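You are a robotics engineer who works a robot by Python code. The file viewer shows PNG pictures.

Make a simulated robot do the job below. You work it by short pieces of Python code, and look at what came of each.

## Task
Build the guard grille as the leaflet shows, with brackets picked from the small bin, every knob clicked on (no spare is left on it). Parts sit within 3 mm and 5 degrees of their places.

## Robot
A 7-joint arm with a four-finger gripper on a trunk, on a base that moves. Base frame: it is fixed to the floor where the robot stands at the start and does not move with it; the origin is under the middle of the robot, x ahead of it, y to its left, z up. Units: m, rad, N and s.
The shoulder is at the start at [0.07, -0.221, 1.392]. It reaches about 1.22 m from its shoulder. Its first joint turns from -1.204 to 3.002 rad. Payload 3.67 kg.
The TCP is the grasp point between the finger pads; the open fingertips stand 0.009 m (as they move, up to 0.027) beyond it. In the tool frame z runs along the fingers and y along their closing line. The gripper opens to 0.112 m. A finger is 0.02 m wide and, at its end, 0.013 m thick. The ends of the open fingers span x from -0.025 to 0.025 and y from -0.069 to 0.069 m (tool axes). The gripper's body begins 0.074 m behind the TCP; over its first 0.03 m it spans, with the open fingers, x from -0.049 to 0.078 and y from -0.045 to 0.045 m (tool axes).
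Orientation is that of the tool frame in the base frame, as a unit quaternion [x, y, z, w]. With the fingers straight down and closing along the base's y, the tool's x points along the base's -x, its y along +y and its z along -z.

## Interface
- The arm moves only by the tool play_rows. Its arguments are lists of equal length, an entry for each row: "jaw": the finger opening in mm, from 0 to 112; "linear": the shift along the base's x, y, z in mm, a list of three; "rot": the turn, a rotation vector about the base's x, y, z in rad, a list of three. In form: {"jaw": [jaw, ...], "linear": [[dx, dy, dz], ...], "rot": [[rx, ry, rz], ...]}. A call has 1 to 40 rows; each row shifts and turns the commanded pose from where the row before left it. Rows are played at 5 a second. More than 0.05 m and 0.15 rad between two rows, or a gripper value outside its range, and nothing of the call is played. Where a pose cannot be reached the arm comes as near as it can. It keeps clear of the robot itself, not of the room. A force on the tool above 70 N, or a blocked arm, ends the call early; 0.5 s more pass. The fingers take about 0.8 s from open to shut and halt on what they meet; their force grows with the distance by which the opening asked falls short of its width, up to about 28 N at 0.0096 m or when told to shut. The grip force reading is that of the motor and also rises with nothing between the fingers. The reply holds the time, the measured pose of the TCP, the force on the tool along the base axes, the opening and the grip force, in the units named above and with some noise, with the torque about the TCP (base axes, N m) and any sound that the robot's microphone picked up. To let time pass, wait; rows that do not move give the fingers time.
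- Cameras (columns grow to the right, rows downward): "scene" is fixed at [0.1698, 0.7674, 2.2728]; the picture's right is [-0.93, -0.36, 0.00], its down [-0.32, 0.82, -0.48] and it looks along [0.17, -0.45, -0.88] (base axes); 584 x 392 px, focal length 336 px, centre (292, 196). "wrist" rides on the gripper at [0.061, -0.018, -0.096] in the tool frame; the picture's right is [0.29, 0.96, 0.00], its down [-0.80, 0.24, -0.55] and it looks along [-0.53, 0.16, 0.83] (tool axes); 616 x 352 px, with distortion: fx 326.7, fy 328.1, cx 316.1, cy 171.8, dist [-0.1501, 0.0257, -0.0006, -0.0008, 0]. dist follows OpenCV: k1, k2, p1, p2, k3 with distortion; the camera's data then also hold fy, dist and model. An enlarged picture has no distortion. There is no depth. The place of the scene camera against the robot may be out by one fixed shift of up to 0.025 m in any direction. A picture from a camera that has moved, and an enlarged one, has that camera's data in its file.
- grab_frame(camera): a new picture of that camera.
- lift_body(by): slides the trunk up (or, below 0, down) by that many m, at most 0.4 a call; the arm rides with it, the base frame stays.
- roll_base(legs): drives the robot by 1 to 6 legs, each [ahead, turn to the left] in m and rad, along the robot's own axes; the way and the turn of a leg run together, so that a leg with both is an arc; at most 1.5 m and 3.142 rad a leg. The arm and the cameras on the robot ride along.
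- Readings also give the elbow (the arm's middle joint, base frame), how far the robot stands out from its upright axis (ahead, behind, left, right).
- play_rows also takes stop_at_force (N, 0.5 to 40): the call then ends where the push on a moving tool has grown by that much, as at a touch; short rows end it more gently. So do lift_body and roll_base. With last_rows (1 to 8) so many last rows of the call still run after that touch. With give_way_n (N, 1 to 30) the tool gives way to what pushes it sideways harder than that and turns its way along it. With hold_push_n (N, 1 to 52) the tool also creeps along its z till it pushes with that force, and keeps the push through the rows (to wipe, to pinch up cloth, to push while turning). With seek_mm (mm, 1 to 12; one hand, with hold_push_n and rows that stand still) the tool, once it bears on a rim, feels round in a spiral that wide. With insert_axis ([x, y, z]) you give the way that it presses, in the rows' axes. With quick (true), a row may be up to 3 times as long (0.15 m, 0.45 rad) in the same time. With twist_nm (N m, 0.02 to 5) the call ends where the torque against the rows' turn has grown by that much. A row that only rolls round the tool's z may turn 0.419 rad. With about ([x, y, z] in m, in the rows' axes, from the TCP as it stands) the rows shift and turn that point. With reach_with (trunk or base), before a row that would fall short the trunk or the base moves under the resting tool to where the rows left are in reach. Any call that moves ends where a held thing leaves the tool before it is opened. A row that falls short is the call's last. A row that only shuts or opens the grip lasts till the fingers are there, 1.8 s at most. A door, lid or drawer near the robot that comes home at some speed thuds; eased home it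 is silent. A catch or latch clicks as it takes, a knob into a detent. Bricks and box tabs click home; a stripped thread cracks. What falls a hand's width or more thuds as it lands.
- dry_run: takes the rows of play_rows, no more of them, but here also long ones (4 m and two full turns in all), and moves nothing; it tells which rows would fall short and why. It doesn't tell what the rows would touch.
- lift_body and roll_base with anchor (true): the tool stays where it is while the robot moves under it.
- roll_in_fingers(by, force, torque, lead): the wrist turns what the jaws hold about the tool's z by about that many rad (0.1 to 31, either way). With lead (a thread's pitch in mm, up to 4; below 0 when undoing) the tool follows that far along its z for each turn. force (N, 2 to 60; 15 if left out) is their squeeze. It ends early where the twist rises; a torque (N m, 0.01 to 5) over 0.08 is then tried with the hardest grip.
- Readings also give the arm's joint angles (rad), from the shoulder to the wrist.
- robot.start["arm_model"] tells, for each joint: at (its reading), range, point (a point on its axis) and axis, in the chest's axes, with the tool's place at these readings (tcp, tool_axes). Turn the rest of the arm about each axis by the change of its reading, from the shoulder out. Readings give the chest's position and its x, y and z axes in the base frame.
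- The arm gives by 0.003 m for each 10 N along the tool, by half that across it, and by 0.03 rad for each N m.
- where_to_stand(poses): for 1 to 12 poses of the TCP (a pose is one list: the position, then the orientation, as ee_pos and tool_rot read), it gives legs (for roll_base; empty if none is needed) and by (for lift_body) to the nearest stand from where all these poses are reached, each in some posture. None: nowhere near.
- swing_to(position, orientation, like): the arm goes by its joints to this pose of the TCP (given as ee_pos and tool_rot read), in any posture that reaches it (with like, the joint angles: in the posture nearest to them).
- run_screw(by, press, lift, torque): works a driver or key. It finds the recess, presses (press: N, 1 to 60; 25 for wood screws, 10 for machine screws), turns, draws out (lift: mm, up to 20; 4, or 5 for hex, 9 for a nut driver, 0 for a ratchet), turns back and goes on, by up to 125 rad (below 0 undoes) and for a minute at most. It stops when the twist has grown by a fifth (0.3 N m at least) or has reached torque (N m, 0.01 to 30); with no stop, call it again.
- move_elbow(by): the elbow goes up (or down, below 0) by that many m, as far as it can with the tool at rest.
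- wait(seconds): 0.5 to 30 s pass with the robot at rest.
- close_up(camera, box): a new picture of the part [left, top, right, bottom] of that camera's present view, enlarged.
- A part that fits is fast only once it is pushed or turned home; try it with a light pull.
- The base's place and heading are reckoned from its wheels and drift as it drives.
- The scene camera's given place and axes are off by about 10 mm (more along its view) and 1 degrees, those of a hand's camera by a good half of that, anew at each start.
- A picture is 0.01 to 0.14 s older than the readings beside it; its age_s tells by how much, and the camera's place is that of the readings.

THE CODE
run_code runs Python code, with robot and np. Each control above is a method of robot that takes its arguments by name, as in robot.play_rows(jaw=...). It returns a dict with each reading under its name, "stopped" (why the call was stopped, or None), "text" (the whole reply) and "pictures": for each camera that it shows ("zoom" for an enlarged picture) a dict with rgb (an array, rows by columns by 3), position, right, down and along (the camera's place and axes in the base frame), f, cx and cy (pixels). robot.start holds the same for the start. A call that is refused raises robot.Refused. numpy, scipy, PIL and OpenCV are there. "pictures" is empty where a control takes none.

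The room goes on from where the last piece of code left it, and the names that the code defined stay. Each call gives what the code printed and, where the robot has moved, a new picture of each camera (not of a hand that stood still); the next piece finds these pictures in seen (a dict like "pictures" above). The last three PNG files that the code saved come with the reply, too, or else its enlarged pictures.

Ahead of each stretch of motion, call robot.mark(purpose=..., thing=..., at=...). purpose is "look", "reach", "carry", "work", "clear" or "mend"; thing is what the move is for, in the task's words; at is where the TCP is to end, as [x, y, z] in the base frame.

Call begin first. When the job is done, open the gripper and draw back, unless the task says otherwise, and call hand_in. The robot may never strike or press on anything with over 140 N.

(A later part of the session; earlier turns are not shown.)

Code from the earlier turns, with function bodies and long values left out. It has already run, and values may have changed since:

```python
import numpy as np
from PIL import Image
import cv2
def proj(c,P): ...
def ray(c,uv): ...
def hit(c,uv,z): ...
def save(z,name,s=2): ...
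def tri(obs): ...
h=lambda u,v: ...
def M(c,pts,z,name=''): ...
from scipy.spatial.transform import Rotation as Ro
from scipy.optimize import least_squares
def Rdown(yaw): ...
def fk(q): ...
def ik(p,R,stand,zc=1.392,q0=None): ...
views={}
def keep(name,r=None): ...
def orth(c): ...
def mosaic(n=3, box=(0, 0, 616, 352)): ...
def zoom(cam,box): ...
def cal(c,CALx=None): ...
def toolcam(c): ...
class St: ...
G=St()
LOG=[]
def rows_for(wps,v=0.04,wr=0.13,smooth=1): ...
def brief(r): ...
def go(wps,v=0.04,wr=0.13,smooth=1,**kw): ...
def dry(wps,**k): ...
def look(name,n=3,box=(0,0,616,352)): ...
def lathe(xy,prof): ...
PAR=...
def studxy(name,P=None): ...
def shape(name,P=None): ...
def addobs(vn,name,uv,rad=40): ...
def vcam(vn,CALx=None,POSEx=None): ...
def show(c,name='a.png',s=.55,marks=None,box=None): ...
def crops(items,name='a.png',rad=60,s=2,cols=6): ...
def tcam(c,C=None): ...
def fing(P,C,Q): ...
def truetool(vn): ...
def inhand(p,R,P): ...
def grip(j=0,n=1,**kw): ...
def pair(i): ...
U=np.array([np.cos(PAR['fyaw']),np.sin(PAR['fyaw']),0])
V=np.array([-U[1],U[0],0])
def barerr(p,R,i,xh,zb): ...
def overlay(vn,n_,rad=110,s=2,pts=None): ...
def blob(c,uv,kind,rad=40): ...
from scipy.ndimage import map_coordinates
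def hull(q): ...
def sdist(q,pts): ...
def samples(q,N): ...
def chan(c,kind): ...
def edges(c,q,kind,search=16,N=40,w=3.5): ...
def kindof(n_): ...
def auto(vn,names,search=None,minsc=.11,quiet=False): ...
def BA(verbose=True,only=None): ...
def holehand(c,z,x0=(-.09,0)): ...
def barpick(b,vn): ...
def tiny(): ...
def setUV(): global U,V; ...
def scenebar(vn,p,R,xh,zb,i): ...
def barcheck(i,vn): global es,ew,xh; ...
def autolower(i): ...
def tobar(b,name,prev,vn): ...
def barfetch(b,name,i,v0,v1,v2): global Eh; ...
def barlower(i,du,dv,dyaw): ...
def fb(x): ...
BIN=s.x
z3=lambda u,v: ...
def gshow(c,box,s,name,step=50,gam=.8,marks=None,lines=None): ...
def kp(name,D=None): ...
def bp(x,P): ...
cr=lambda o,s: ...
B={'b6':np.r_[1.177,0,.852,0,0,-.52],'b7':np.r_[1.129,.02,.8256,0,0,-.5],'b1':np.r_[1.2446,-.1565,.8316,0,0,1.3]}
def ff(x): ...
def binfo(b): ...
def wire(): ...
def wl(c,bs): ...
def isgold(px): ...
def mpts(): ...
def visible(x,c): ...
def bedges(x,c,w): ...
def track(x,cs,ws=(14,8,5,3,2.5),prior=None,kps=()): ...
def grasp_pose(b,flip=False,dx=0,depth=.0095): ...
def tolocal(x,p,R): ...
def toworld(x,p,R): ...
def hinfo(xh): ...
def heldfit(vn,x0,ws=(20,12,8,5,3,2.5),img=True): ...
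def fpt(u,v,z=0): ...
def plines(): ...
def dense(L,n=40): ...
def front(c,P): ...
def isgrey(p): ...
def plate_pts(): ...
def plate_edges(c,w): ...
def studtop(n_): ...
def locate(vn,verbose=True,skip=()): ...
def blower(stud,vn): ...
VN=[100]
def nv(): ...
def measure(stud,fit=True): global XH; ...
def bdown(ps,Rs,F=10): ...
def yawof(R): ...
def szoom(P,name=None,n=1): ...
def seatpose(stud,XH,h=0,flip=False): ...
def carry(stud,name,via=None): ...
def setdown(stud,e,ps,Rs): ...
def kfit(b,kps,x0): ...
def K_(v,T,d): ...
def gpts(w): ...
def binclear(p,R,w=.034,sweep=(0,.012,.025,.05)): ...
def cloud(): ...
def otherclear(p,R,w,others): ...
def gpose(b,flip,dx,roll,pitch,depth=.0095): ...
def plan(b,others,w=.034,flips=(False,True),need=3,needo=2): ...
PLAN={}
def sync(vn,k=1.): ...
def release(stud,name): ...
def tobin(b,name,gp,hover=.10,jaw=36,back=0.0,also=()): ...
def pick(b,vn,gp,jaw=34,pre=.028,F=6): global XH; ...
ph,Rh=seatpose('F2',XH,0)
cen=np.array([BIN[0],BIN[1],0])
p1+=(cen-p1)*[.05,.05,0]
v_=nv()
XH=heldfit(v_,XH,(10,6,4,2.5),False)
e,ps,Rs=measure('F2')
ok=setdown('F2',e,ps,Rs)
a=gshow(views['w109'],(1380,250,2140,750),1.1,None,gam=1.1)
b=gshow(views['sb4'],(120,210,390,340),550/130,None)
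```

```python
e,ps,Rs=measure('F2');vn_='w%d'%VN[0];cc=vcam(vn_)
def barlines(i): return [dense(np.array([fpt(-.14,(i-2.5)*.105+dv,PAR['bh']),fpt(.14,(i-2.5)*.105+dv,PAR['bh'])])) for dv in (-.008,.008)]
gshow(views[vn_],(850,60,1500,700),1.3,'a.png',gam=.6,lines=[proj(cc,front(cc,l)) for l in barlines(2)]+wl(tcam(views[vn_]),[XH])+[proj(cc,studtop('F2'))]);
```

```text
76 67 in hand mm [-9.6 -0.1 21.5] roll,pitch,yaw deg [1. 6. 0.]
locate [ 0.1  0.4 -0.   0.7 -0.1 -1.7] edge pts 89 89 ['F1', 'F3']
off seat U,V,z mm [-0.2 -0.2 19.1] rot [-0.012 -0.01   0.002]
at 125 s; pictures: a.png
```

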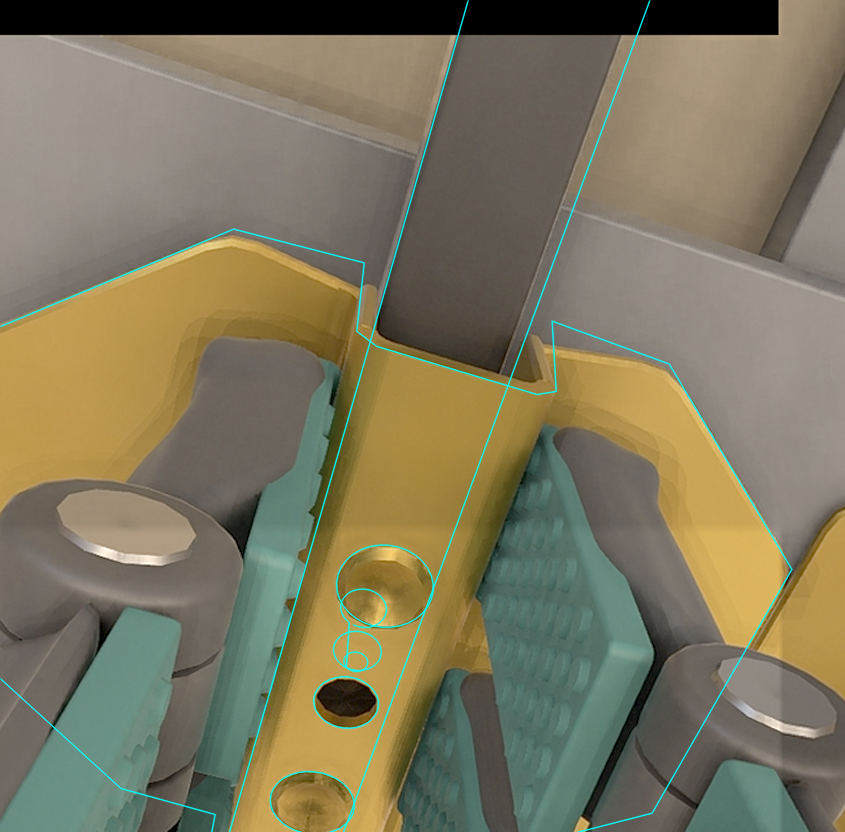

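```python
def baroff(vn,stud):
    c=vcam(vn);i=int(stud[1]);v0=(i-2.5)*.105;us=np.arange(-.138,.139,.002);z=PAR['bh']-.0005
    side=1 if (c['position']-fpt(0,v0))@V<0 else -1
    vs=np.arange(.0045,.0106,.0001)*side;P=fpt(0,0,z)+us[:,None,None]*U+(v0+vs)[None,:,None]*V
    ok=(P[:,0]-c['position'])@c['along']>.04;P,us=P[ok],us[ok];q=proj(c,P);H_,W_=c['rgb'].shape[:2]
    ok=(q.min((1,2))>5)&(q[...,0].max(1)<W_-5)&(q[...,1].max(1)<H_-5);q,us=q[ok],us[ok]
    im=cv2.GaussianBlur(c['rgb'].astype('f4'),(0,0),.8);pr=np.stack([map_coordinates(im[...,k],[q[...,1],q[...,0]],order=1) for k in range(3)],-1);g=pr.mean(2)
    gr=g[:,4:]-g[:,:-4];j=gr.argmax(1);pk=gr.max(1);a=pr[:,:6].mean(1);b=pr[:,-6:].mean(1)
    ok=(pk>6)&(a.mean(1)<.8*b.mean(1))&(a.mean(1)>8)&(a[:,2]>.6*a[:,0])&(a[:,1]<a[:,0]*1.08)&(b[:,1]<b[:,0]*1.08)&(b[:,2]>.42*b[:,1])
    off=(vs[2:-2][j]-side*.0075)[ok];u=us[ok];k=np.abs(off)<.0016;off,u=off[k],u[k]
    if len(u)<5: print('bar edge not seen');return 0.,0.
    s=least_squares(lambda x:np.r_[(x[0]*(.5+u/.18)+x[1]*(.5-u/.18)-off)/.0002,(x[0]-x[1])/.0007*.7],[0,0],loss='soft_l1',x_scale=.001).x
    s=np.clip(s,-.001,.001);print('bar offset F,N mm',np.round(s*1000,1),len(u),round(u.min(),3),round(u.max(),3));return s[0 if stud[0]=='F' else 1],(s[0]-s[1])/.18
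def measure(stud,fit=True):
    global XH
    vn=nv();c=look(vn,box=(0,0,616,352 if stud[0]=='N' else 234))
    if fit: XH=heldfit(vn,XH,(6,4,2.5),False)
    locate(vn,False,skip=[stud]);G.p,G.R=truetool(vn);ps,Rs=seatpose(stud,XH,0);bo,by=baroff(vn,stud);ps=ps+V*bo*.9;e=G.p-ps
    # offset of the bracket's mouth
    xb=toworld(XH,G.p,G.R);m_=bp(xb,[0,0,-.02])-np.r_[studxy(stud),PAR['fz']+.002]-V*bo*.9
    print('mouth off U,V,z mm',np.round([m_@U*1000,m_@V*1000,m_[2]*1000],1),'rot',np.round((G.R*Rs.inv()).as_rotvec(),3));return e,ps,Rs
def setdown(stud,e,ps,Rs):
    for k in range(2):
        if abs(e@U)<.0014 and abs(e@V)<.0009: break
        z=max(G.p[2]-.002,ps[2]+.021);tg=G.p+(ps-G.p)*.9
        go([([tg[0],tg[1],z],Rs)],v=.0025,smooth=1);e,ps,Rs=measure(stud)
    tg=G.p+(ps-G.p)*.8
    r=go([([tg[0],tg[1],G.p[2]-.001],Rs,0,.003),([tg[0],tg[1],ps[2]-.0035],None)],v=.004,smooth=0,stop_at_force=10)
    e=np.array(r['ee_pos'])-ps;print('off seat mm',round(e@U*1000,1),round(e@V*1000,1),round(e[2]*1000,1));return e[2]<.004
e,ps,Rs=measure('F2')
robot.mark(purpose='mend',thing='third bracket onto its stud',at=ps.tolist())
ok=setdown('F2',e,ps,Rs);print(ok);tiny()
```

```text
76 66 in hand mm [-9.6 -0.1 21.5] roll,pitch,yaw deg [1. 6. 0.]
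bar offset F,N mm [-1.  -0.6] 15 0.026 0.054
mouth off U,V,z mm [ 0.1  0.1 19.1] rot [-0.012 -0.01   0.001]
STOPPED stopped in row 7: the force on the tool changed by as much as was asked; the commanded pose now lies on the row's line, as far along as the tool got
t 127.3 ee [0.8594 0.1292 0.8399] err mm [0. 0. 0.] rot [0. 0. 0.] F [0.2, -0.5, -2.0] T [0.0, 0.02, 0.03] w 0.0201 28.1 joints allow a turn about the tool's z of: [4.538, -4.538] stopped in row 7: the force on the tool changed by as much as was asked; the commanded pose now lies on the row's line, as far along as the tool got
off seat mm -1.0 0.4 2.0
True
at 127 s; pictures: scene, wrist
```

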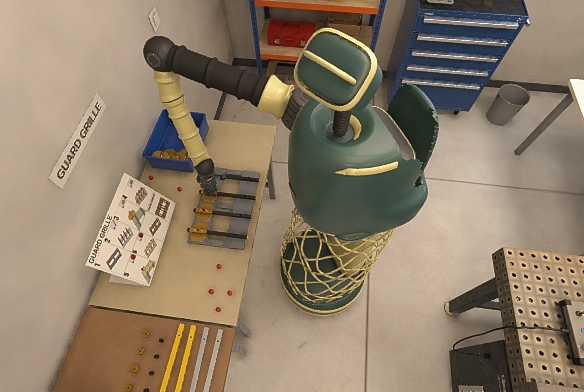

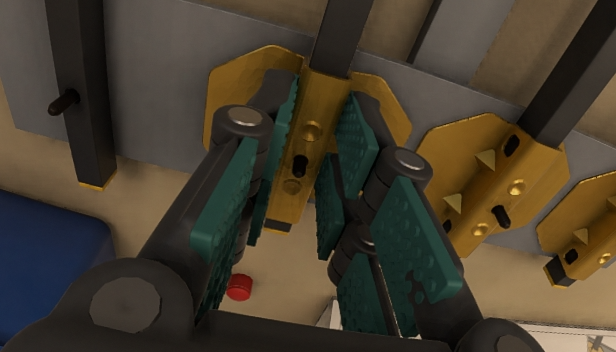

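```python
def settle(tol=.0022,n=2):
    for i in range(n):
        if np.linalg.norm(np.array(G.last['ee_pos'])-G.p)<tol: break
        G.last=robot.wait(seconds=.5);print('  settle',np.round((np.array(G.last['ee_pos'])-G.p)*1000,1))
def tobin(b,name,gp,hover=.10,jaw=36,back=0.0,also=()):
    pg,Rg=gpose(b,*gp);zb_=-Rg.apply([0,0,1])
    robot.mark(purpose='reach',thing=name,at=pg.tolist())
    ph=pg+zb_*hover+Rg.apply([back,0,0]);ph[2]=max(ph[2],.93)
    p1=G.p+[0,0,.05];d=(ph-p1)*[1,1,0];L=np.linalg.norm(d);d/=L
    s=min(max(((np.array([BIN[0],BIN[1],0])@U-.17)-p1@U)/(d@U),.05),L-.04);p2=p1+d*s;p2[2]=.95
    Rm=Ro.from_rotvec((Rg*G.R.inv()).as_rotvec()*s/L)*G.R
    p3=ph-d*.015;p3[2]=max(ph[2]+.008,.94)
    go([(p1,None,jaw,.025),(p2,Rm),(p3,Rg,None,.032),(ph,None,None,.01)]);vn=nv();c=look(vn);cc=vcam(vn)
    for o in (b,)+tuple(also):
        x,n_,g_=track(B[o],[cc]);print(vn,o,n_,g_,np.round((x-B[o])*1000,1))
        if g_>25: B[o]=x
        binfo(o)
    gshow(c,(0,0,2278,1100),.45,'a.png',lines=wl(cc,(b,)+tuple(also)));return vn
def pick(b,vn,gp,jaw=34,pre=.026,F=6):
    global XH
    sync(vn,.15);pg,Rg=gpose(b,*gp);zb_=-Rg.apply([0,0,1]);print('bin clearance',round(binclear(pg,Rg,jaw/1000),1))
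    if np.linalg.norm(G.p-pg)>pre+.012:
        go([(pg+zb_*(pre+.01),Rg,jaw),(pg+zb_*pre,None,None,.005)],v=.022);settle()
        v2=nv();look(v2,box=(0,0,616,234));x,n_,g_=track(B[b],[vcam(v2)],(10,6,4,2.5));print(v2,n_,g_,np.round((x-B[b])*1000,1))
        if g_<25 or np.linalg.norm((x-B[b])[:3])>.005:
            gshow(views[v2],(0,0,2278,900),.5,'a.png',lines=wl(vcam(v2),[x]));return False
        pg=pg+(x-B[b])[:3];B[b]=x;sync(v2,.35)
    r=go([(pg,Rg,jaw)],v=.005,smooth=0,stop_at_force=F)
    short=(np.array(r['ee_pos'])-pg)@zb_
    if r['stopped']:
        print('short by',short)
        if short>.003: return False
    elif short>.0025: go([(G.p-zb_*short*.8,None)],v=.003,smooth=0,stop_at_force=F)
    return close(b,gp)
def close(b,gp):
    global XH
    r=grip(0);v3=nv();look(v3,box=(0,0,616,234))
    x0=tolocal(B[b],*truetool(v3));e=(Rdown(0).inv()*Ro.from_rotvec(x0[3:])*Ro.from_euler('z',np.pi if gp[0] else 0)).as_rotvec()
    XH=heldfit(v3,np.r_[x0[:3]*[1,0,1],(Rdown(0)*Ro.from_rotvec(e*[.3,1,0])).as_rotvec()])
    return .018<r['gripper_width']<.0235
if release('F2','third bracket'):
    gp=PLAN['b3'][0];vn=tobin('b3','fourth bracket',gp,also=('b4','b5'),back=.02)
```

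```text
t 127.9 ee [0.8605 0.1292 0.8411] err mm [1.1 0.  1.2] rot [0.002 0.    0.   ] F [-0.1, -0.3, -0.6] T [-0.03, -0.02, 0.01] w 0.0361 0.1 mean force: [-0.2, -0.3, -0.41] joints allow a turn about the tool's z of: [4.538, -4.538]
placed F2 60 51 [-0.6 -0.   0.4] deg [ 0.6 -0.3  0.2]
t 133.0 ee [ 1.2228 -0.1718  0.9331] err mm [-2.2  1.5  2.7] rot [-0.001 -0.004 -0.003] F [-0.1, 0.2, 0.6] T [-0.01, 0.03, 0.03] w 0.0361 0.2 joints allow a turn about the tool's z of: [2.793, -3.84]
w119 b3 70 54 [ -0.6   0.    3.4  -3.4 -57.2  -0.3]
b3 [ 1.188  -0.1776  0.8211] x [-0.6453  0.7315  0.2201] z [ 0.2532 -0.067   0.9651] tilt 15.2
w119 b4 49 39 [  0.8   1.9   3.5 -93.4  47.8  -8.2]
b4 [ 1.1204 -0.2144  0.8266] x [-0.9498 -0.1783 -0.2569] z [-0.1886 -0.3288  0.9254] tilt 22.3
w119 b5 37 27 [  -1.3    1.1   -0.2 -171.4    5.6  -12. ]
b5 [ 1.1455 -0.155   0.8061] x [ 0.3121  0.9455 -0.0928] z [-0.0885  0.1262  0.988 ] tilt 8.9
at 133 s; pictures: scene, wrist, a.png
```

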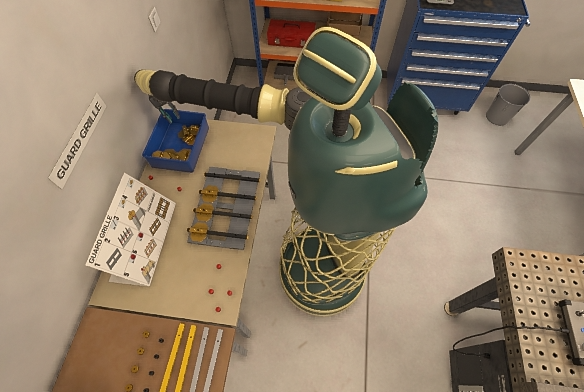

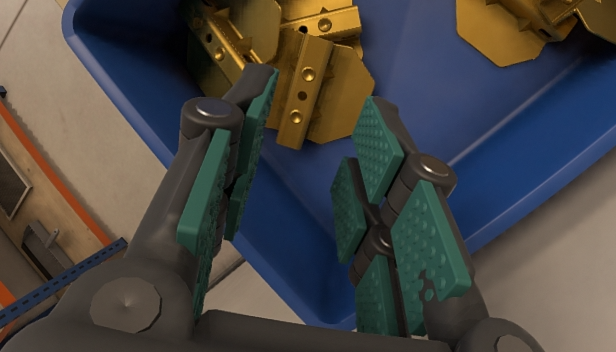

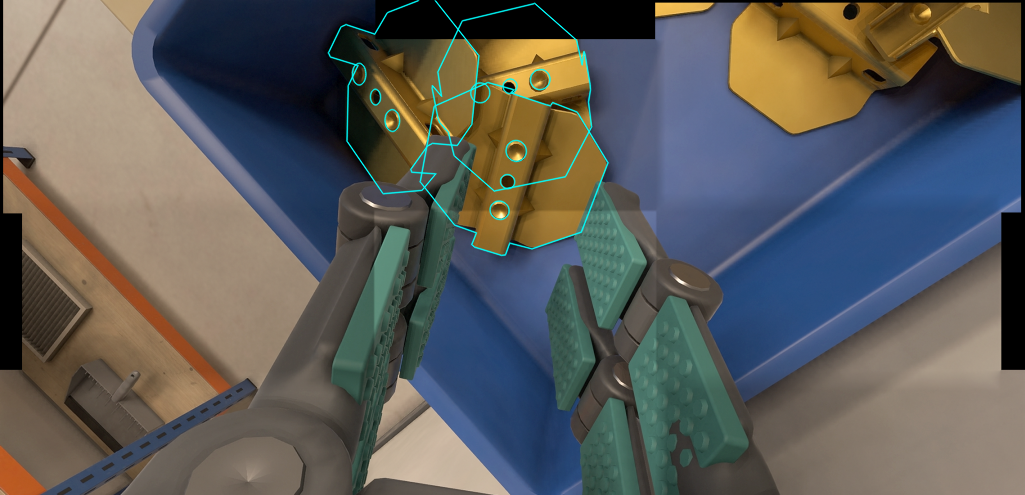

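```python
print(G.last['elbow'],np.array(G.last['elbow'])@U,G.last['joint angles'])
B['b5']=np.r_[1.1468,-.156,.8063,0,0,1.267]
szoom([1.17,-.088,.82],'sb5',2)
for b,vs in (('b3',[vn,'sb4','sb5','w105']),('b4',[vn,'sb4','w105']),('b5',[vn,'sb4','n1'])):
    x,n_,g_=track(B[b],[vcam(v) for v in vs],(8,5,3,2.5));print(n_,g_,end=' ');B[b]=x;binfo(b)
gp=plan('b3',['b4','b5'],.032,(True,),need=4,needo=3)[0]
ok=pick('b3',vn,gp,jaw=32);print(ok)
```

```text
[0.9586, 0.0336, 1.388] 0.9425327355915437 [1.62, 0.586, -0.817, 0.972, 0.838, -1.339, 0.276]
252 196 b3 [ 1.1878 -0.1774  0.8178] x [-0.6421  0.7308  0.2315] z [ 0.2747 -0.0626  0.9595] tilt 16.4
128 106 b4 [ 1.1187 -0.2146  0.8237] x [-0.9593 -0.1678 -0.227 ] z [-0.1632 -0.3266  0.931 ] tilt 21.4
166 116 b5 [ 1.1464 -0.1555  0.8072] x [ 0.3091  0.9507 -0.0268] z [-0.019   0.0343  0.9992] tilt 2.2
b3 cost 2.3 flip True dx -0.015 roll 0 pitch 3 bin 3.9 other 2.0 yaw -0.84
bin clearance 3.9
t 135.5 ee [ 1.2096 -0.1913  0.8541] err mm [ 1.8 -1.9 -2. ] rot [ 0.005  0.006 -0.004] F [0.1, 0.1, 0.4] T [-0.03, 0.03, -0.01] w 0.0318 0.1 joints allow a turn about the tool's z of: [2.793, -4.014]
  settle [ 1.3 -0.5 -0.6]
w120 67 51 [  0.   -0.4   1.6 -30.6 -32.8  -4.2]
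t 137.5 ee [ 1.2003 -0.1917  0.8311] err mm [-1.2 -2.5 -1.3] rot [ 0.002  0.003 -0.006] F [0.1, -0.6, 0.0] T [0.09, -0.01, -0.01] w 0.0318 0.1 joints allow a turn about the tool's z of: [2.793, -4.014]
t 138.0 ee [ 1.2016 -0.1908  0.8311] err mm [ 0.1 -1.6 -1.3] rot [ 0.     0.004 -0.006] F [1.2, 0.6, -0.1] T [0.03, -0.01, -0.02] w 0.0201 27.5 mean force: [-0.3, 0.66, 0.32] joints allow a turn about the tool's z of: [2.793, -4.014]
60 51 in hand mm [16.5 -0.  16. ] roll,pitch,yaw deg [ 1.5  1.8 -0.1]
True
at 138 s; pictures: scene, wrist, a.png
```

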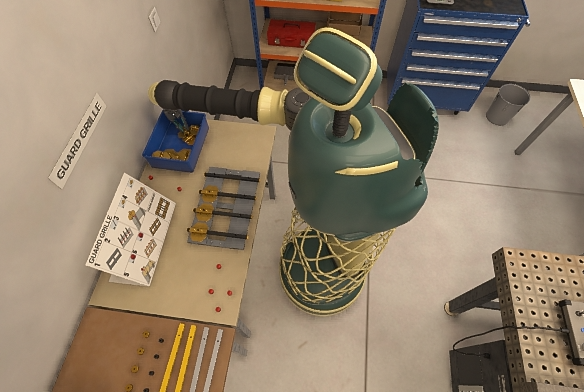

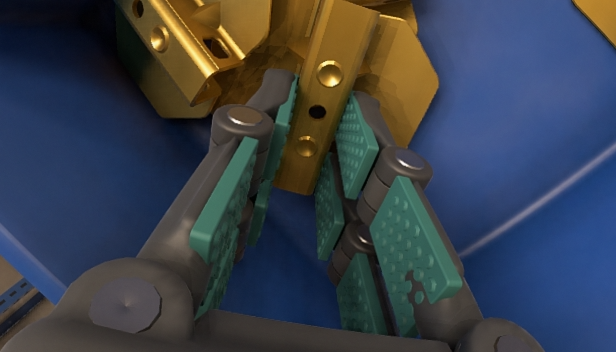

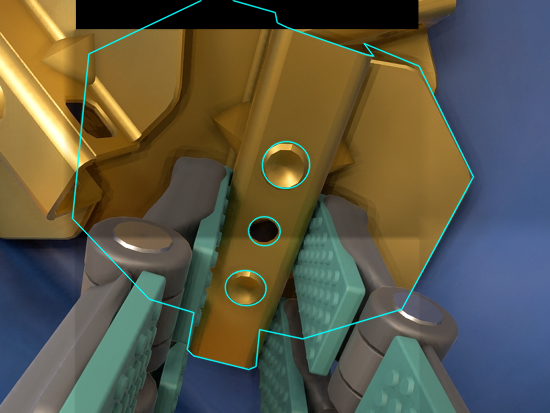

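```python
d=G.R.apply([0,1,0])*[1,1,0];d/=np.linalg.norm(d)
q1=G.p+d*.033+[0,0,.005];q2=G.p+d*.036+[0,0,.03]+V*.008
Rl=Ro.from_rotvec((Rdown(yawof(G.R))*G.R.inv()).as_rotvec()*.3)*G.R
print([round(binclear(p_,R_,.02,(0,)),1) for p_,R_ in ((G.p,G.R),((G.p+q1)/2,G.R),(q1,G.R),(q2,Rl))])
def carry(stud,name,via=None):
    ph,Rh=seatpose(stud,XH,.025)
    robot.mark(purpose='carry',thing=name+' onto its stud',at=(ph-[0,0,.025]).tolist())
    zt_=-G.R.apply([0,0,1]);p1=G.p+zt_*.006+[0,0,.022]
    cen=np.array([BIN[0],BIN[1],0]);p1+=(cen-p1)*[.04,.04,0]
    if via: p1=np.array(via[-1][0])
    p2=p1.copy();p2[2]=.955;p2+=(cen-p2)*[.2,.2,0]
    yaw=yawof(G.R)
    if yaw-PAR['fyaw']<-np.pi: yaw+=2*np.pi
    d=(ph-p2)*[1,1,0];d/=np.linalg.norm(d)
    s=((cen@U-.19)-p2@U)/(d@U);p3=p2+d*min(s,np.linalg.norm((ph-p2)[:2])-.03);p3[2]=.955
    fr=np.linalg.norm((p3-p2)[:2])/np.linalg.norm((ph-p2)[:2])
    wp=(via or [(p1,None,0,.012)])+[(p2,Rdown(yaw+.1*(PAR['fyaw']-yaw)),0,.03),(p3,Rdown(yaw+(.1+.9*fr)*(PAR['fyaw']-yaw))),(ph+[0,0,.029],Rh),(ph+[0,0,.004],None,None,.012),(ph,None,None,.002)]
    return go(wp)
if min(binclear(p_,R_,.02,(0,)) for p_,R_ in (((G.p+q1)/2,G.R),(q1,G.R),(q2,Rl)))>2:
    r=carry('F1','fourth bracket',via=[(q1,None,0,.007),(q2,Rl,0,.013)])
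    e,ps,Rs=measure('F1')
szoom([1.17,-.088,.82],'sb6',2);show(views['sb6'],'b.png',1.5,box=(100,40,480,370))
```

```text
[5.1, 13.3, 5.8, 27.3]
t 144.4 ee [0.9082 0.0316 0.8585] err mm [-2.2 -2.  -0.6] rot [ 0.006  0.003 -0.002] F [-0.7, -0.5, -1.0] T [-0.04, -0.04, 0.04] w 0.0201 27.6 joints allow a turn about the tool's z of: [4.712, -4.712]
77 62 in hand mm [16.3 -0.1 16.2] roll,pitch,yaw deg [ 1.5  2.1 -0. ]
bar edge not seen
mouth off U,V,z mm [-1.2 -0.5 24.6] rot [0.003 0.007 0.   ]
at 144 s; pictures: scene, wrist, b.png
```

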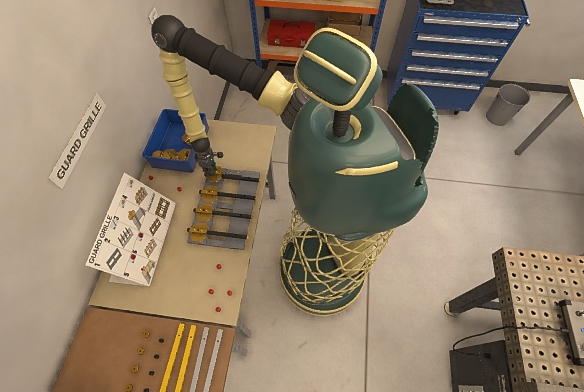

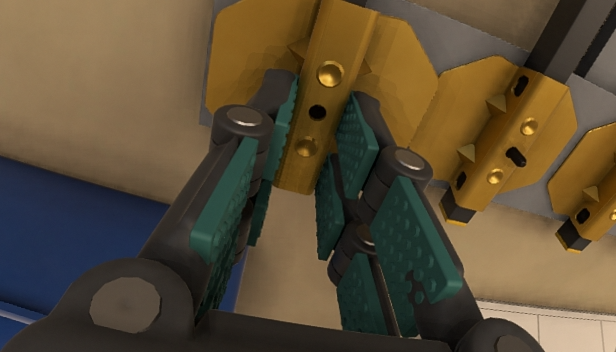

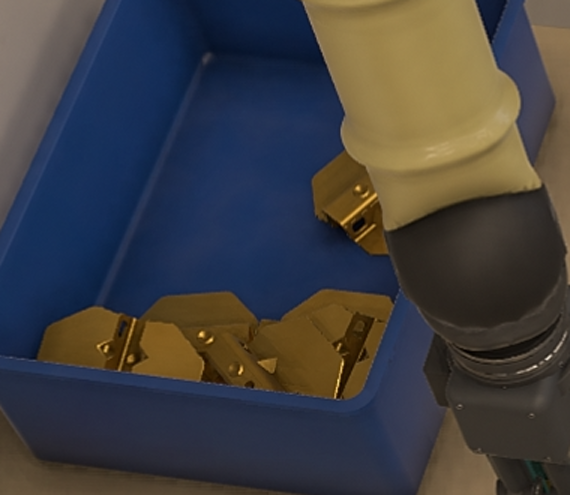

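```python
print(VN)
print('bar2 from left side',baroff('w107','F2'),'own',baroff('w115','F2'))
res=[baroff(v,'F1') for v in ('w113','w114','w115','w118')]
```

```text
[122]
bar offset F,N mm [-1. -1.] 38 0.056 0.138
bar offset F,N mm [-0.8 -0.8] 15 0.028 0.056
bar2 from left side (np.float64(-0.0009507836959321556), np.float64(0.00027342391148802445)) own (np.float64(-0.0008235071315352478), np.float64(-0.00023150458704912012))
bar offset F,N mm [-0.1 -0.6] 38 0.052 0.138
bar offset F,N mm [-0.1 -0.5] 37 0.054 0.138
bar offset F,N mm [-0.2 -0.6] 37 0.054 0.138
bar offset F,N mm [-0.2 -0.8] 39 0.05 0.138
at 144 s; pictures: none, as the robot has not moved
```

```python
ps=ps-V*.0002
ok=setdown('F1',G.p-ps,ps,Rs);print(ok);tiny()
```

```text
STOPPED stopped in row 8: the force on the tool changed by as much as was asked; the commanded pose now lies on the row's line, as far along as the tool got
t 146.6 ee [0.9095 0.0334 0.8352] err mm [0. 0. 0.] rot [0. 0. 0.] F [-2.1, -0.2, -1.8] T [0.0, 0.01, -0.02] w 0.0201 27.9 joints allow a turn about the tool's z of: [4.712, -4.712] stopped in row 8: the force on the tool changed by as much as was asked; the commanded pose now lies on the row's line, as far along as the tool got
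off seat mm -0.6 0.1 0.9
True
at 147 s; pictures: scene, wrist
```

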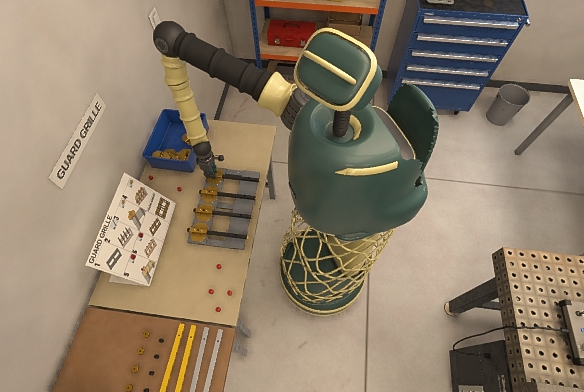

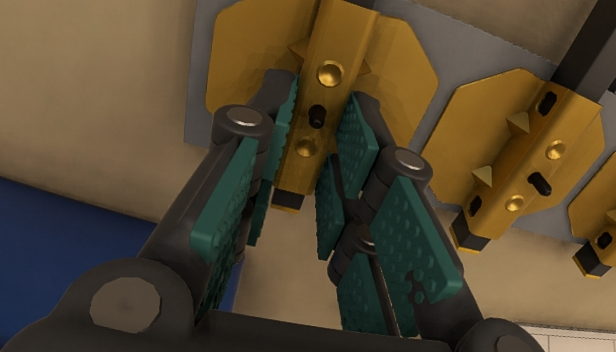

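```python
if release('F1','fourth bracket'):
    gp=(False,.008,0,0);vn=tobin('b5','fifth bracket',gp,also=('b4',),back=.04,hover=.115)
```

```text
t 147.2 ee [0.91   0.0329 0.8375] err mm [ 0.5 -0.5  2.3] rot [ 0.002 -0.002  0.   ] F [-0.1, 0.1, 0.2] T [0.02, -0.01, -0.01] w 0.0356 0.1 mean force: [-0.64, 0.07, -0.91] joints allow a turn about the tool's z of: [4.712, -4.712]
placed F1 68 49 [ 0.1 -0.2  0.2] deg [ 0.3 -1.2 -0.3]
t 151.6 ee [ 1.1347 -0.1813  0.9399] err mm [ 0.6  0.1 -0.1] rot [-0.    -0.001  0.001] F [-0.3, 0.1, 0.4] T [0.01, 0.0, -0.02] w 0.0356 0.1 joints allow a turn about the tool's z of: [5.236, -2.443]
w124 b5 64 47 [ -0.8  -1.5   0.1  39.1 -10.9   4.1]
b5 [ 1.1457 -0.157   0.8073] x [0.3051 0.9523 0.003 ] z [-0.0057 -0.0013  1.    ] tilt 0.3
w124 b4 65 51 [ -0.6   1.   -0.9 -28.7 133.9  18.1]
b4 [ 1.1181 -0.2136  0.8229] x [-0.9553 -0.1771 -0.2366] z [-0.1885 -0.2516  0.9493] tilt 18.3
at 152 s; pictures: scene, wrist, a.png
```

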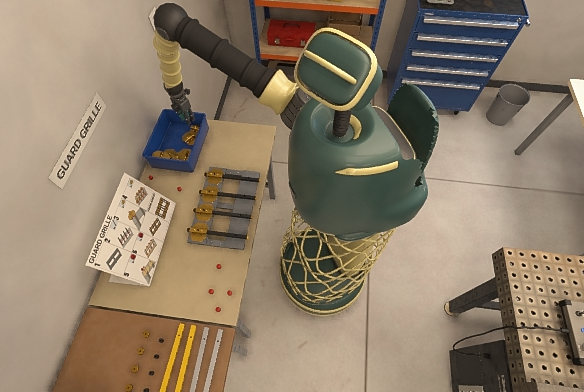

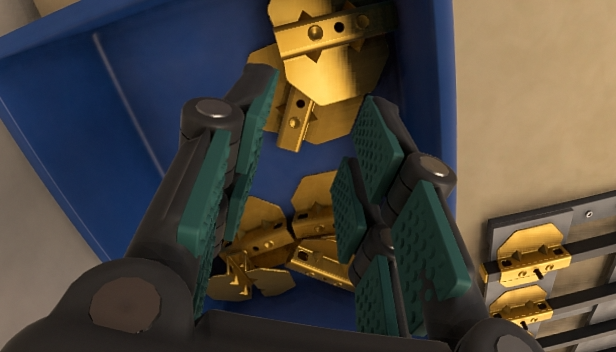

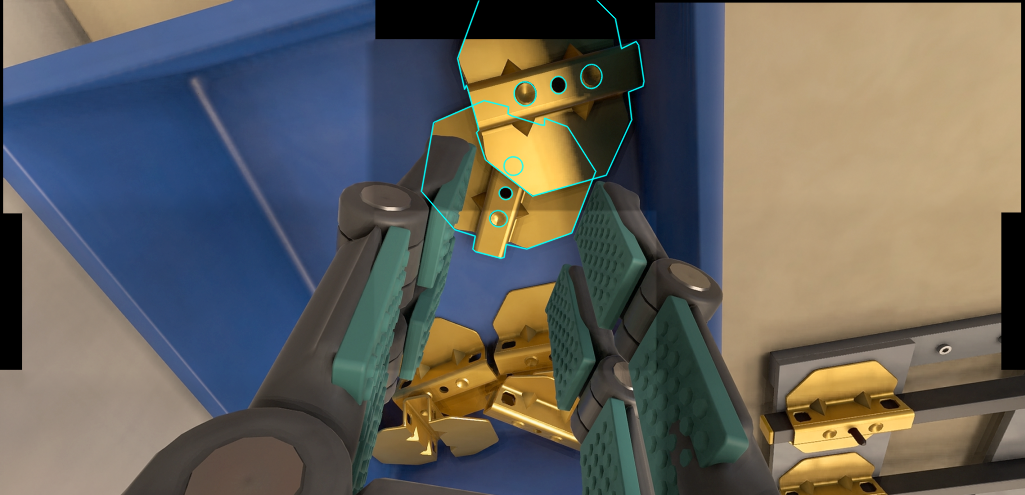

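```python
szoom([1.17,-.088,.82],'sb7',2)
for b,vs in (('b4',[vn,'sb7']),('b5',[vn,'sb7'])):
    x,n_,g_=track(B[b],[vcam(v) for v in vs],(5,3,2.5));print(n_,g_,end=' ');B[b]=x;binfo(b)
for dx in (.016,.02,.022,.024,.026):
    p_,R_=gpose('b5',False,dx,0,0);print(dx,round(binclear(p_,R_),1),round(otherclear(p_,R_,.034,['b4']),1))
plan('b4',['b5'],.03);tiny()
```

```text
121 79 b4 [ 1.118  -0.2133  0.8206] x [-0.9483 -0.174  -0.2655] z [-0.2133 -0.2705  0.9388] tilt 20.1
134 97 b5 [ 1.146  -0.1564  0.8056] x [0.323  0.9464 0.002 ] z [-0.0001 -0.0021  1.    ] tilt 0.1
0.016 12.5 -1.2
0.02 14.0 2.8
0.022 14.8 4.8
0.024 15.6 6.8
0.026 16.4 8.8
b4 cost 4.7 flip False dx -0.005 roll 12 pitch -3 bin 2.8 other 8.3 yaw -2.95
b4 cost 4.7 flip True dx -0.005 roll 12 pitch -3 bin 2.8 other 8.3 yaw 0.19
at 152 s; pictures: none, as the robot has not moved
```

```python
gp=(False,.021,0,0)
ok=pick('b5',vn,gp,jaw=34,pre=.034);print(ok)
```

```text
bin clearance 14.4
t 154.1 ee [ 1.1525 -0.1383  0.8572] err mm [-0.2 -1.7  0.6] rot [-0.003 -0.003 -0.002] F [0.3, 0.4, -0.6] T [-0.02, -0.06, 0.02] w 0.0338 0.1 joints allow a turn about the tool's z of: [5.236, -2.443]
w125 55 43 [ 0.5 -0.4  1.7  6.6 -2.6 14.9]
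t 156.0 ee [ 1.1522 -0.1363  0.8239] err mm [-1.   0.7 -0.4] rot [-0.003 -0.003 -0.004] F [-0.2, 0.0, 0.2] T [0.01, -0.01, -0.02] w 0.0338 0.1 joints allow a turn about the tool's z of: [5.236, -2.269]
t 156.8 ee [ 1.1533 -0.1361  0.8247] err mm [0.1 0.9 0.4] rot [-0.002  0.    -0.002] F [1.1, -0.1, 0.1] T [0.02, 0.0, 0.03] w 0.0201 28.5 mean force: [0.1, -0.14, -0.16] joints allow a turn about the tool's z of: [5.236, -2.269]
54 46 in hand mm [21.4 -0.  17.7] roll,pitch,yaw deg [ 0.  -0.6  0.1]
True
at 157 s; pictures: scene, wrist, a.png
```

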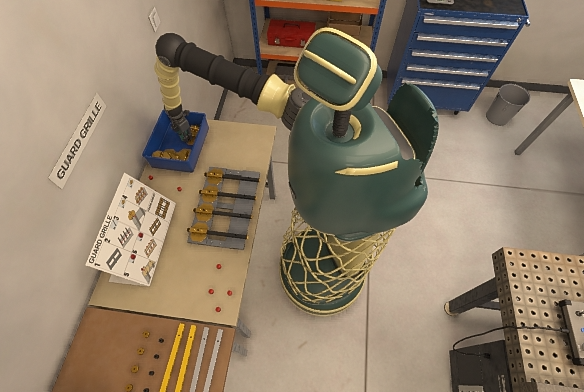

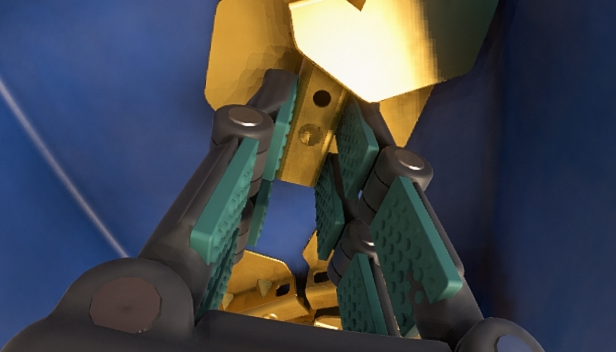

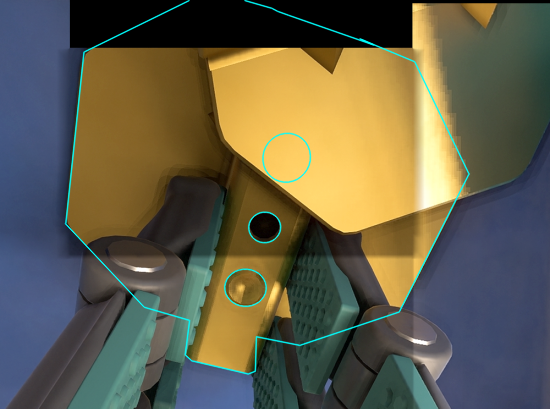

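```python
ph,Rh=seatpose('N1',XH,0);robot.mark(purpose='carry',thing='fifth bracket onto its stud',at=ph.tolist())
d=-G.R.apply([1,0,0])*[1,1,0]
q1=G.p+d*.024+U*.012+[0,0,.002];q2=G.p+d*.044+U*.034+[0,0,.006]
go([(q1,None,0,.007),(q2,None,0,.009)])
szoom([1.17,-.088,.82],'sb8',2);show(views['sb8'],'b.png',1.5,box=(100,40,480,370))
```

```text
t 159.4 ee [ 1.2008 -0.0877  0.8281] err mm [ 0.2  0.1 -2.2] rot [-0.001 -0.002 -0.004] F [0.1, 0.2, -1.7] T [0.04, -0.06, 0.0] w 0.0201 28.2 joints allow a turn about the tool's z of: [5.061, -2.269]
at 159 s; pictures: scene, wrist, b.png
```

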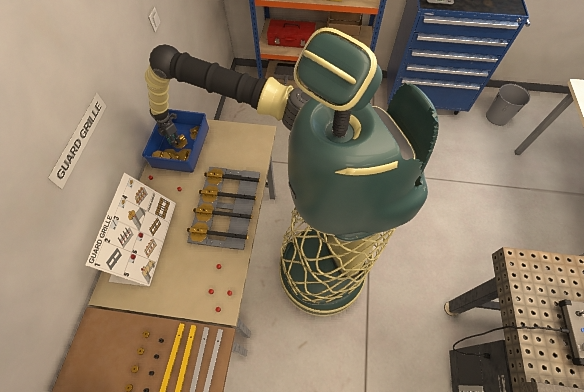

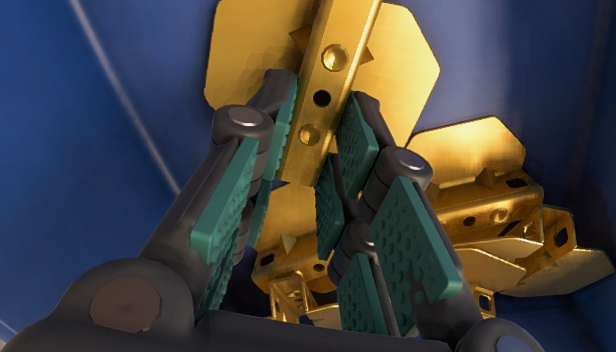

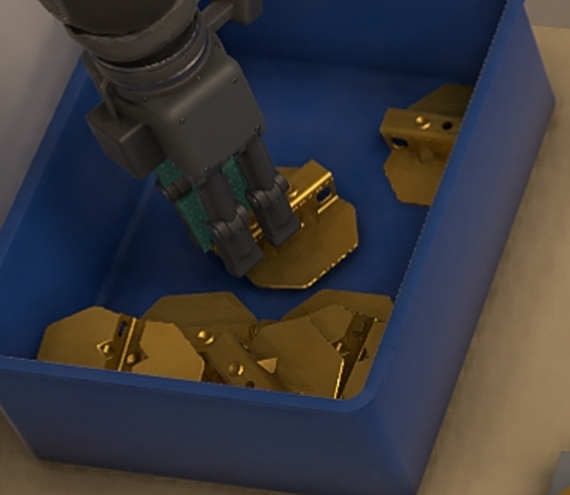

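```python
v_=nv();look(v_);views['heapA']=views[v_];XH=heldfit(v_,XH,(8,5,2.5),False)
r=carry('N1','fifth bracket')
e,ps,Rs=measure('N1');tiny()
```

```text
58 46 in hand mm [21.5  0.  17.8] roll,pitch,yaw deg [-0.1 -1.1  0.5]
t 164.4 ee [ 0.741  -0.0061  0.8604] err mm [ 0.3 -0.8  0.5] rot [-0.002  0.003  0.003] F [-0.2, -0.4, -1.5] T [-0.03, -0.03, 0.0] w 0.0201 27.3 joints allow a turn about the tool's z of: [5.236, -4.363]
64 54 in hand mm [21.5 -0.2 17.6] roll,pitch,yaw deg [ 0.  -0.7  0.1]
bar offset F,N mm [-0.2 -0.2] 27 -0.026 0.036
mouth off U,V,z mm [-0.1 -0.3 26.8] rot [ 0.001  0.011 -0.003]
at 164 s; pictures: scene, wrist
```

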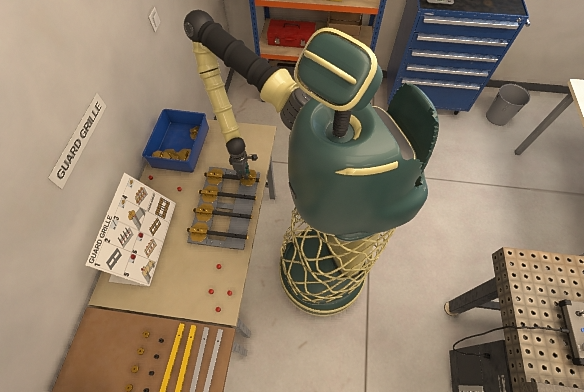

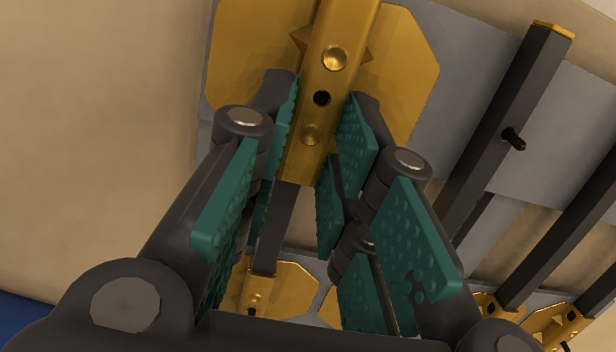

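```python
BOFF={'N2':baroff('w%d'%VN[0],'N2')[0]}
ok=setdown('N1',e,ps,Rs);print(ok)
szoom([1.17,-.088,.82],'sb9',3);gshow(views['sb9'],(330,70,440,200),5,'b.png');
```

```text
bar offset F,N mm [ 0.3 -0. ] 39 -0.138 -0.054
STOPPED stopped in row 9: the force on the tool changed by as much as was asked; the commanded pose now lies on the row's line, as far along as the tool got
t 166.9 ee [ 0.7397 -0.0057  0.8355] err mm [0. 0. 0.] rot [0. 0. 0.] F [-1.0, -1.6, -2.2] T [-0.03, -0.01, 0.02] w 0.0201 27.5 joints allow a turn about the tool's z of: [4.363, -4.363] stopped in row 9: the force on the tool changed by as much as was asked; the commanded pose now lies on the row's line, as far along as the tool got
off seat mm -0.9 -0.3 0.7
True
at 167 s; pictures: scene, wrist, b.png
```

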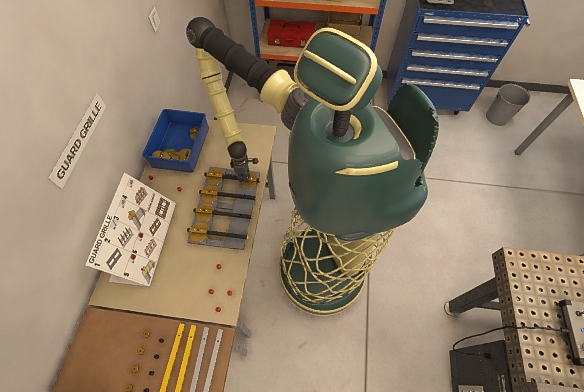

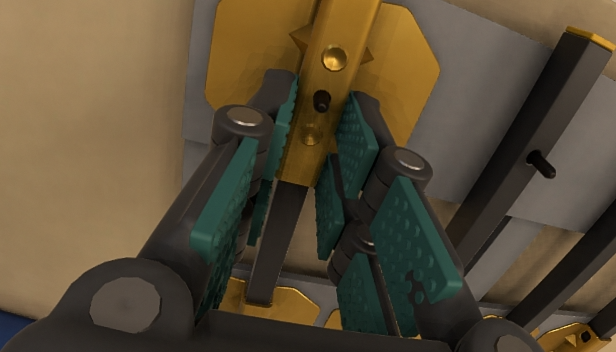

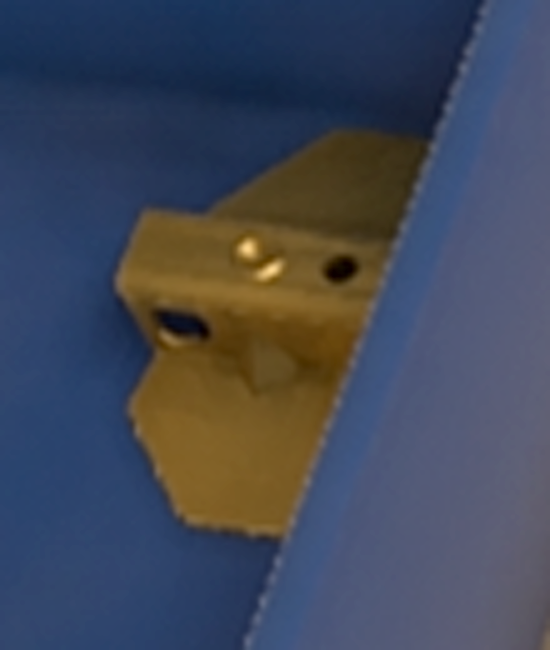

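```python
def flatfit(b,v,T,d,x0):
    c=vcam(v);f=lambda x:np.concatenate([proj(c,bp(np.r_[x[:2],.8058,0,0,x[2]],kp(k)))-T(*uv) for k,uv in d.items()])
    s=least_squares(f,x0,loss='soft_l1');B[b]=np.r_[s.x[:2],.8058,0,0,s.x[2]];print(np.round(s.fun,1));binfo(b)
flatfit('b4','sb9',cr((330,70),5),{'h':(341,268),'d+':(258,258),'o++':(183,522),'i++':(128,408),'o+-':(337,130)},[1.12,-.2,.2])
gp=plan('b4',[],.034,(False,),need=5)[0]
if release('N1','fifth bracket'):
    vn=tobin('b4','sixth bracket',gp,hover=.115)
```

```text
[-0.2  0.1  0.1 -0.   0.3 -0.1 -0.3  0.1  0.1 -0. ]
b4 [ 1.1258 -0.2045  0.8058] x [0.982  0.1887 0.    ] z [0. 0. 1.] tilt 0.0
b4 cost 0.0 flip False dx 0.000 roll 0 pitch 0 bin 9.1 other 99.0 yaw 0.19
t 167.7 ee [ 0.7399 -0.003   0.8376] err mm [0.2 2.7 2.1] rot [0. 0. 0.] F [0.1, -0.6, 1.0] T [0.0, 0.0, -0.02] w 0.0357 0.1 mean force: [-0.41, -0.57, -0.62] joints allow a turn about the tool's z of: [4.363, -4.363]
placed N1 61 55 [0.2 0.5 0. ] deg [ 0.4 -0.7 -0.1]
t 171.5 ee [ 1.1278 -0.2035  0.9384] err mm [2.  1.  0.6] rot [-0.002 -0.     0.005] F [0.5, -0.1, -0.4] T [0.02, -0.01, 0.01] w 0.0357 0.0 joints allow a turn about the tool's z of: [4.363, -3.316]
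w130 b4 90 73 [ -0.2  -1.    1.3  -4.1 -34.7   3.2]
b4 [ 1.1256 -0.2054  0.8071] x [0.9808 0.1919 0.0341] z [-0.0349  0.0008  0.9994] tilt 2.0
at 172 s; pictures: scene, wrist, a.png
```

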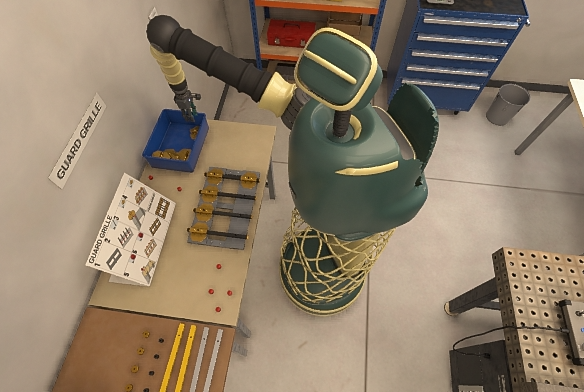

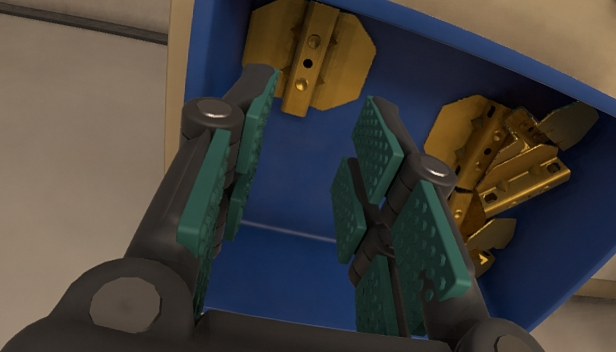

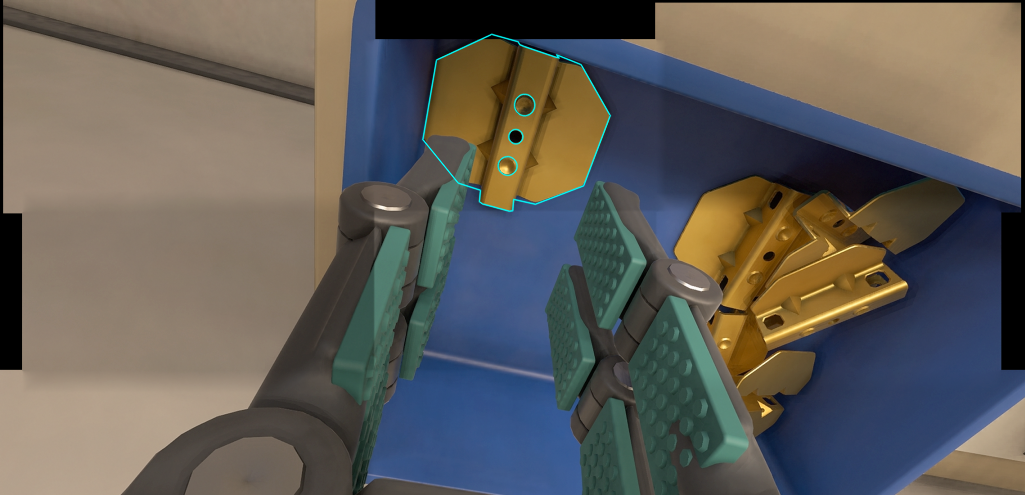

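```python
B['b4'][2]=.806;B['b4'][3:5]=0;views['heapB']=views[vn];HB=vn
ok=pick('b4',vn,gp,jaw=34);print(ok)
if ok and XH[2]<.021:
    r=carry('N2','sixth bracket');e,ps,Rs=measure('N2')
tiny()
```

```text
bin clearance 8.3
t 173.4 ee [ 1.1262 -0.2048  0.8506] err mm [0.6 0.6 1.6] rot [-0.002 -0.002  0.003] F [-0.7, -0.2, 0.9] T [-0.03, -0.03, -0.02] w 0.0339 0.0 joints allow a turn about the tool's z of: [4.189, -3.316]
w131 53 44 [ -0.5  -0.    1.1  -1.8 -13.9 -13.2]
t 175.1 ee [ 1.126  -0.2059  0.823 ] err mm [ 0.9 -0.5 -1.1] rot [-0.002 -0.     0.003] F [-0.1, 0.2, -1.1] T [0.01, 0.01, 0.0] w 0.0339 0.0 joints allow a turn about the tool's z of: [4.189, -3.316]
t 175.6 ee [ 1.1258 -0.2045  0.8228] err mm [ 0.7  0.9 -1.3] rot [-0.002 -0.     0.003] F [0.1, -0.3, -1.0] T [0.07, -0.01, 0.02] w 0.02 27.7 mean force: [-0.01, 0.02, -0.08] joints allow a turn about the tool's z of: [4.189, -3.316]
42 37 in hand mm [-0.8  0.3 18.7] roll,pitch,yaw deg [-1.  -1.1 -0. ]
True
t 181.3 ee [0.6962 0.0918 0.8611] err mm [ 0.2 -0.  -0.1] rot [-0.002 -0.001 -0.005] F [-0.1, 0.3, -1.4] T [-0.04, 0.0, -0.01] w 0.02 27.7 joints allow a turn about the tool's z of: [4.363, -4.363]
62 51 in hand mm [-0.3  0.1 18. ] roll,pitch,yaw deg [-0.5 -0.7  0. ]
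bar offset F,N mm [-0.1 -0.7] 27 -0.138 0.03
mouth off U,V,z mm [ 0.1  0.3 26.1] rot [ 0.005  0.008 -0.004]
at 181 s; pictures: scene, wrist, a.png
```

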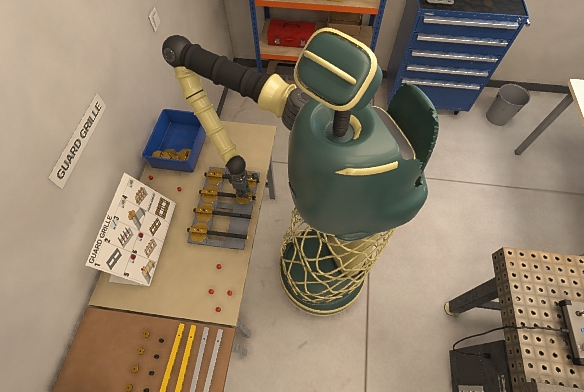

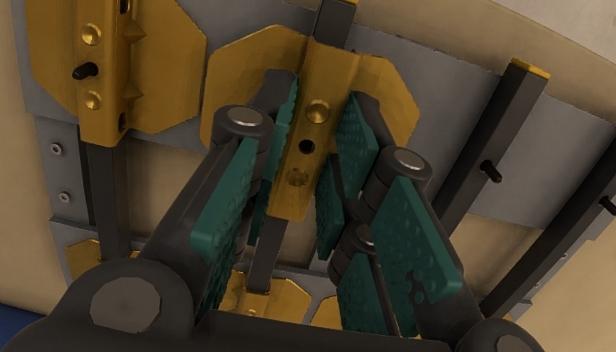

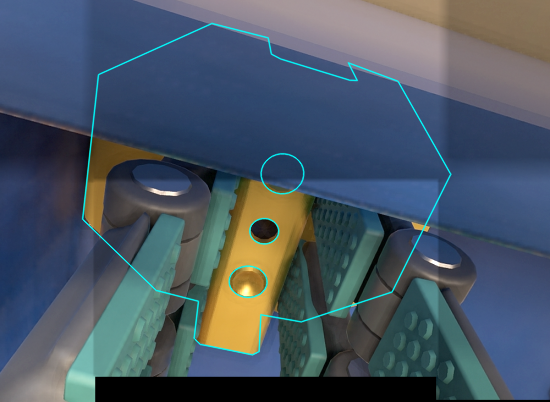

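```python
BOFF['N3']=baroff('w%d'%VN[0],'N3')[0]
ps=ps+V*.0002
ok=setdown('N2',G.p-ps,ps,Rs);print(ok)
a=gshow(views[HB],(1450,340,2200,1000),1.0,None,gam=.9);b=gshow(views['w124'],(780,600,1330,1080),660/480,None,gam=1.1)
Image.fromarray(np.hstack([a[:660],b[:660]])).save('a.png');print(a.shape,b.shape)
```

```text
bar offset F,N mm [0.8 0.1] 49 -0.138 -0.032
t 183.4 ee [0.6946 0.0919 0.8346] err mm [-1.8  0.3  2.5] rot [-0.002 -0.013  0.005] F [2.0, -0.2, 6.3] T [-0.05, -0.33, 0.05] w 0.02 28.4 joints allow a turn about the tool's z of: [4.363, -4.363]
off seat mm -1.7 0.6 -1.0
True
(660, 750, 3) (660, 756, 3)
at 183 s; pictures: scene, wrist, a.png
```

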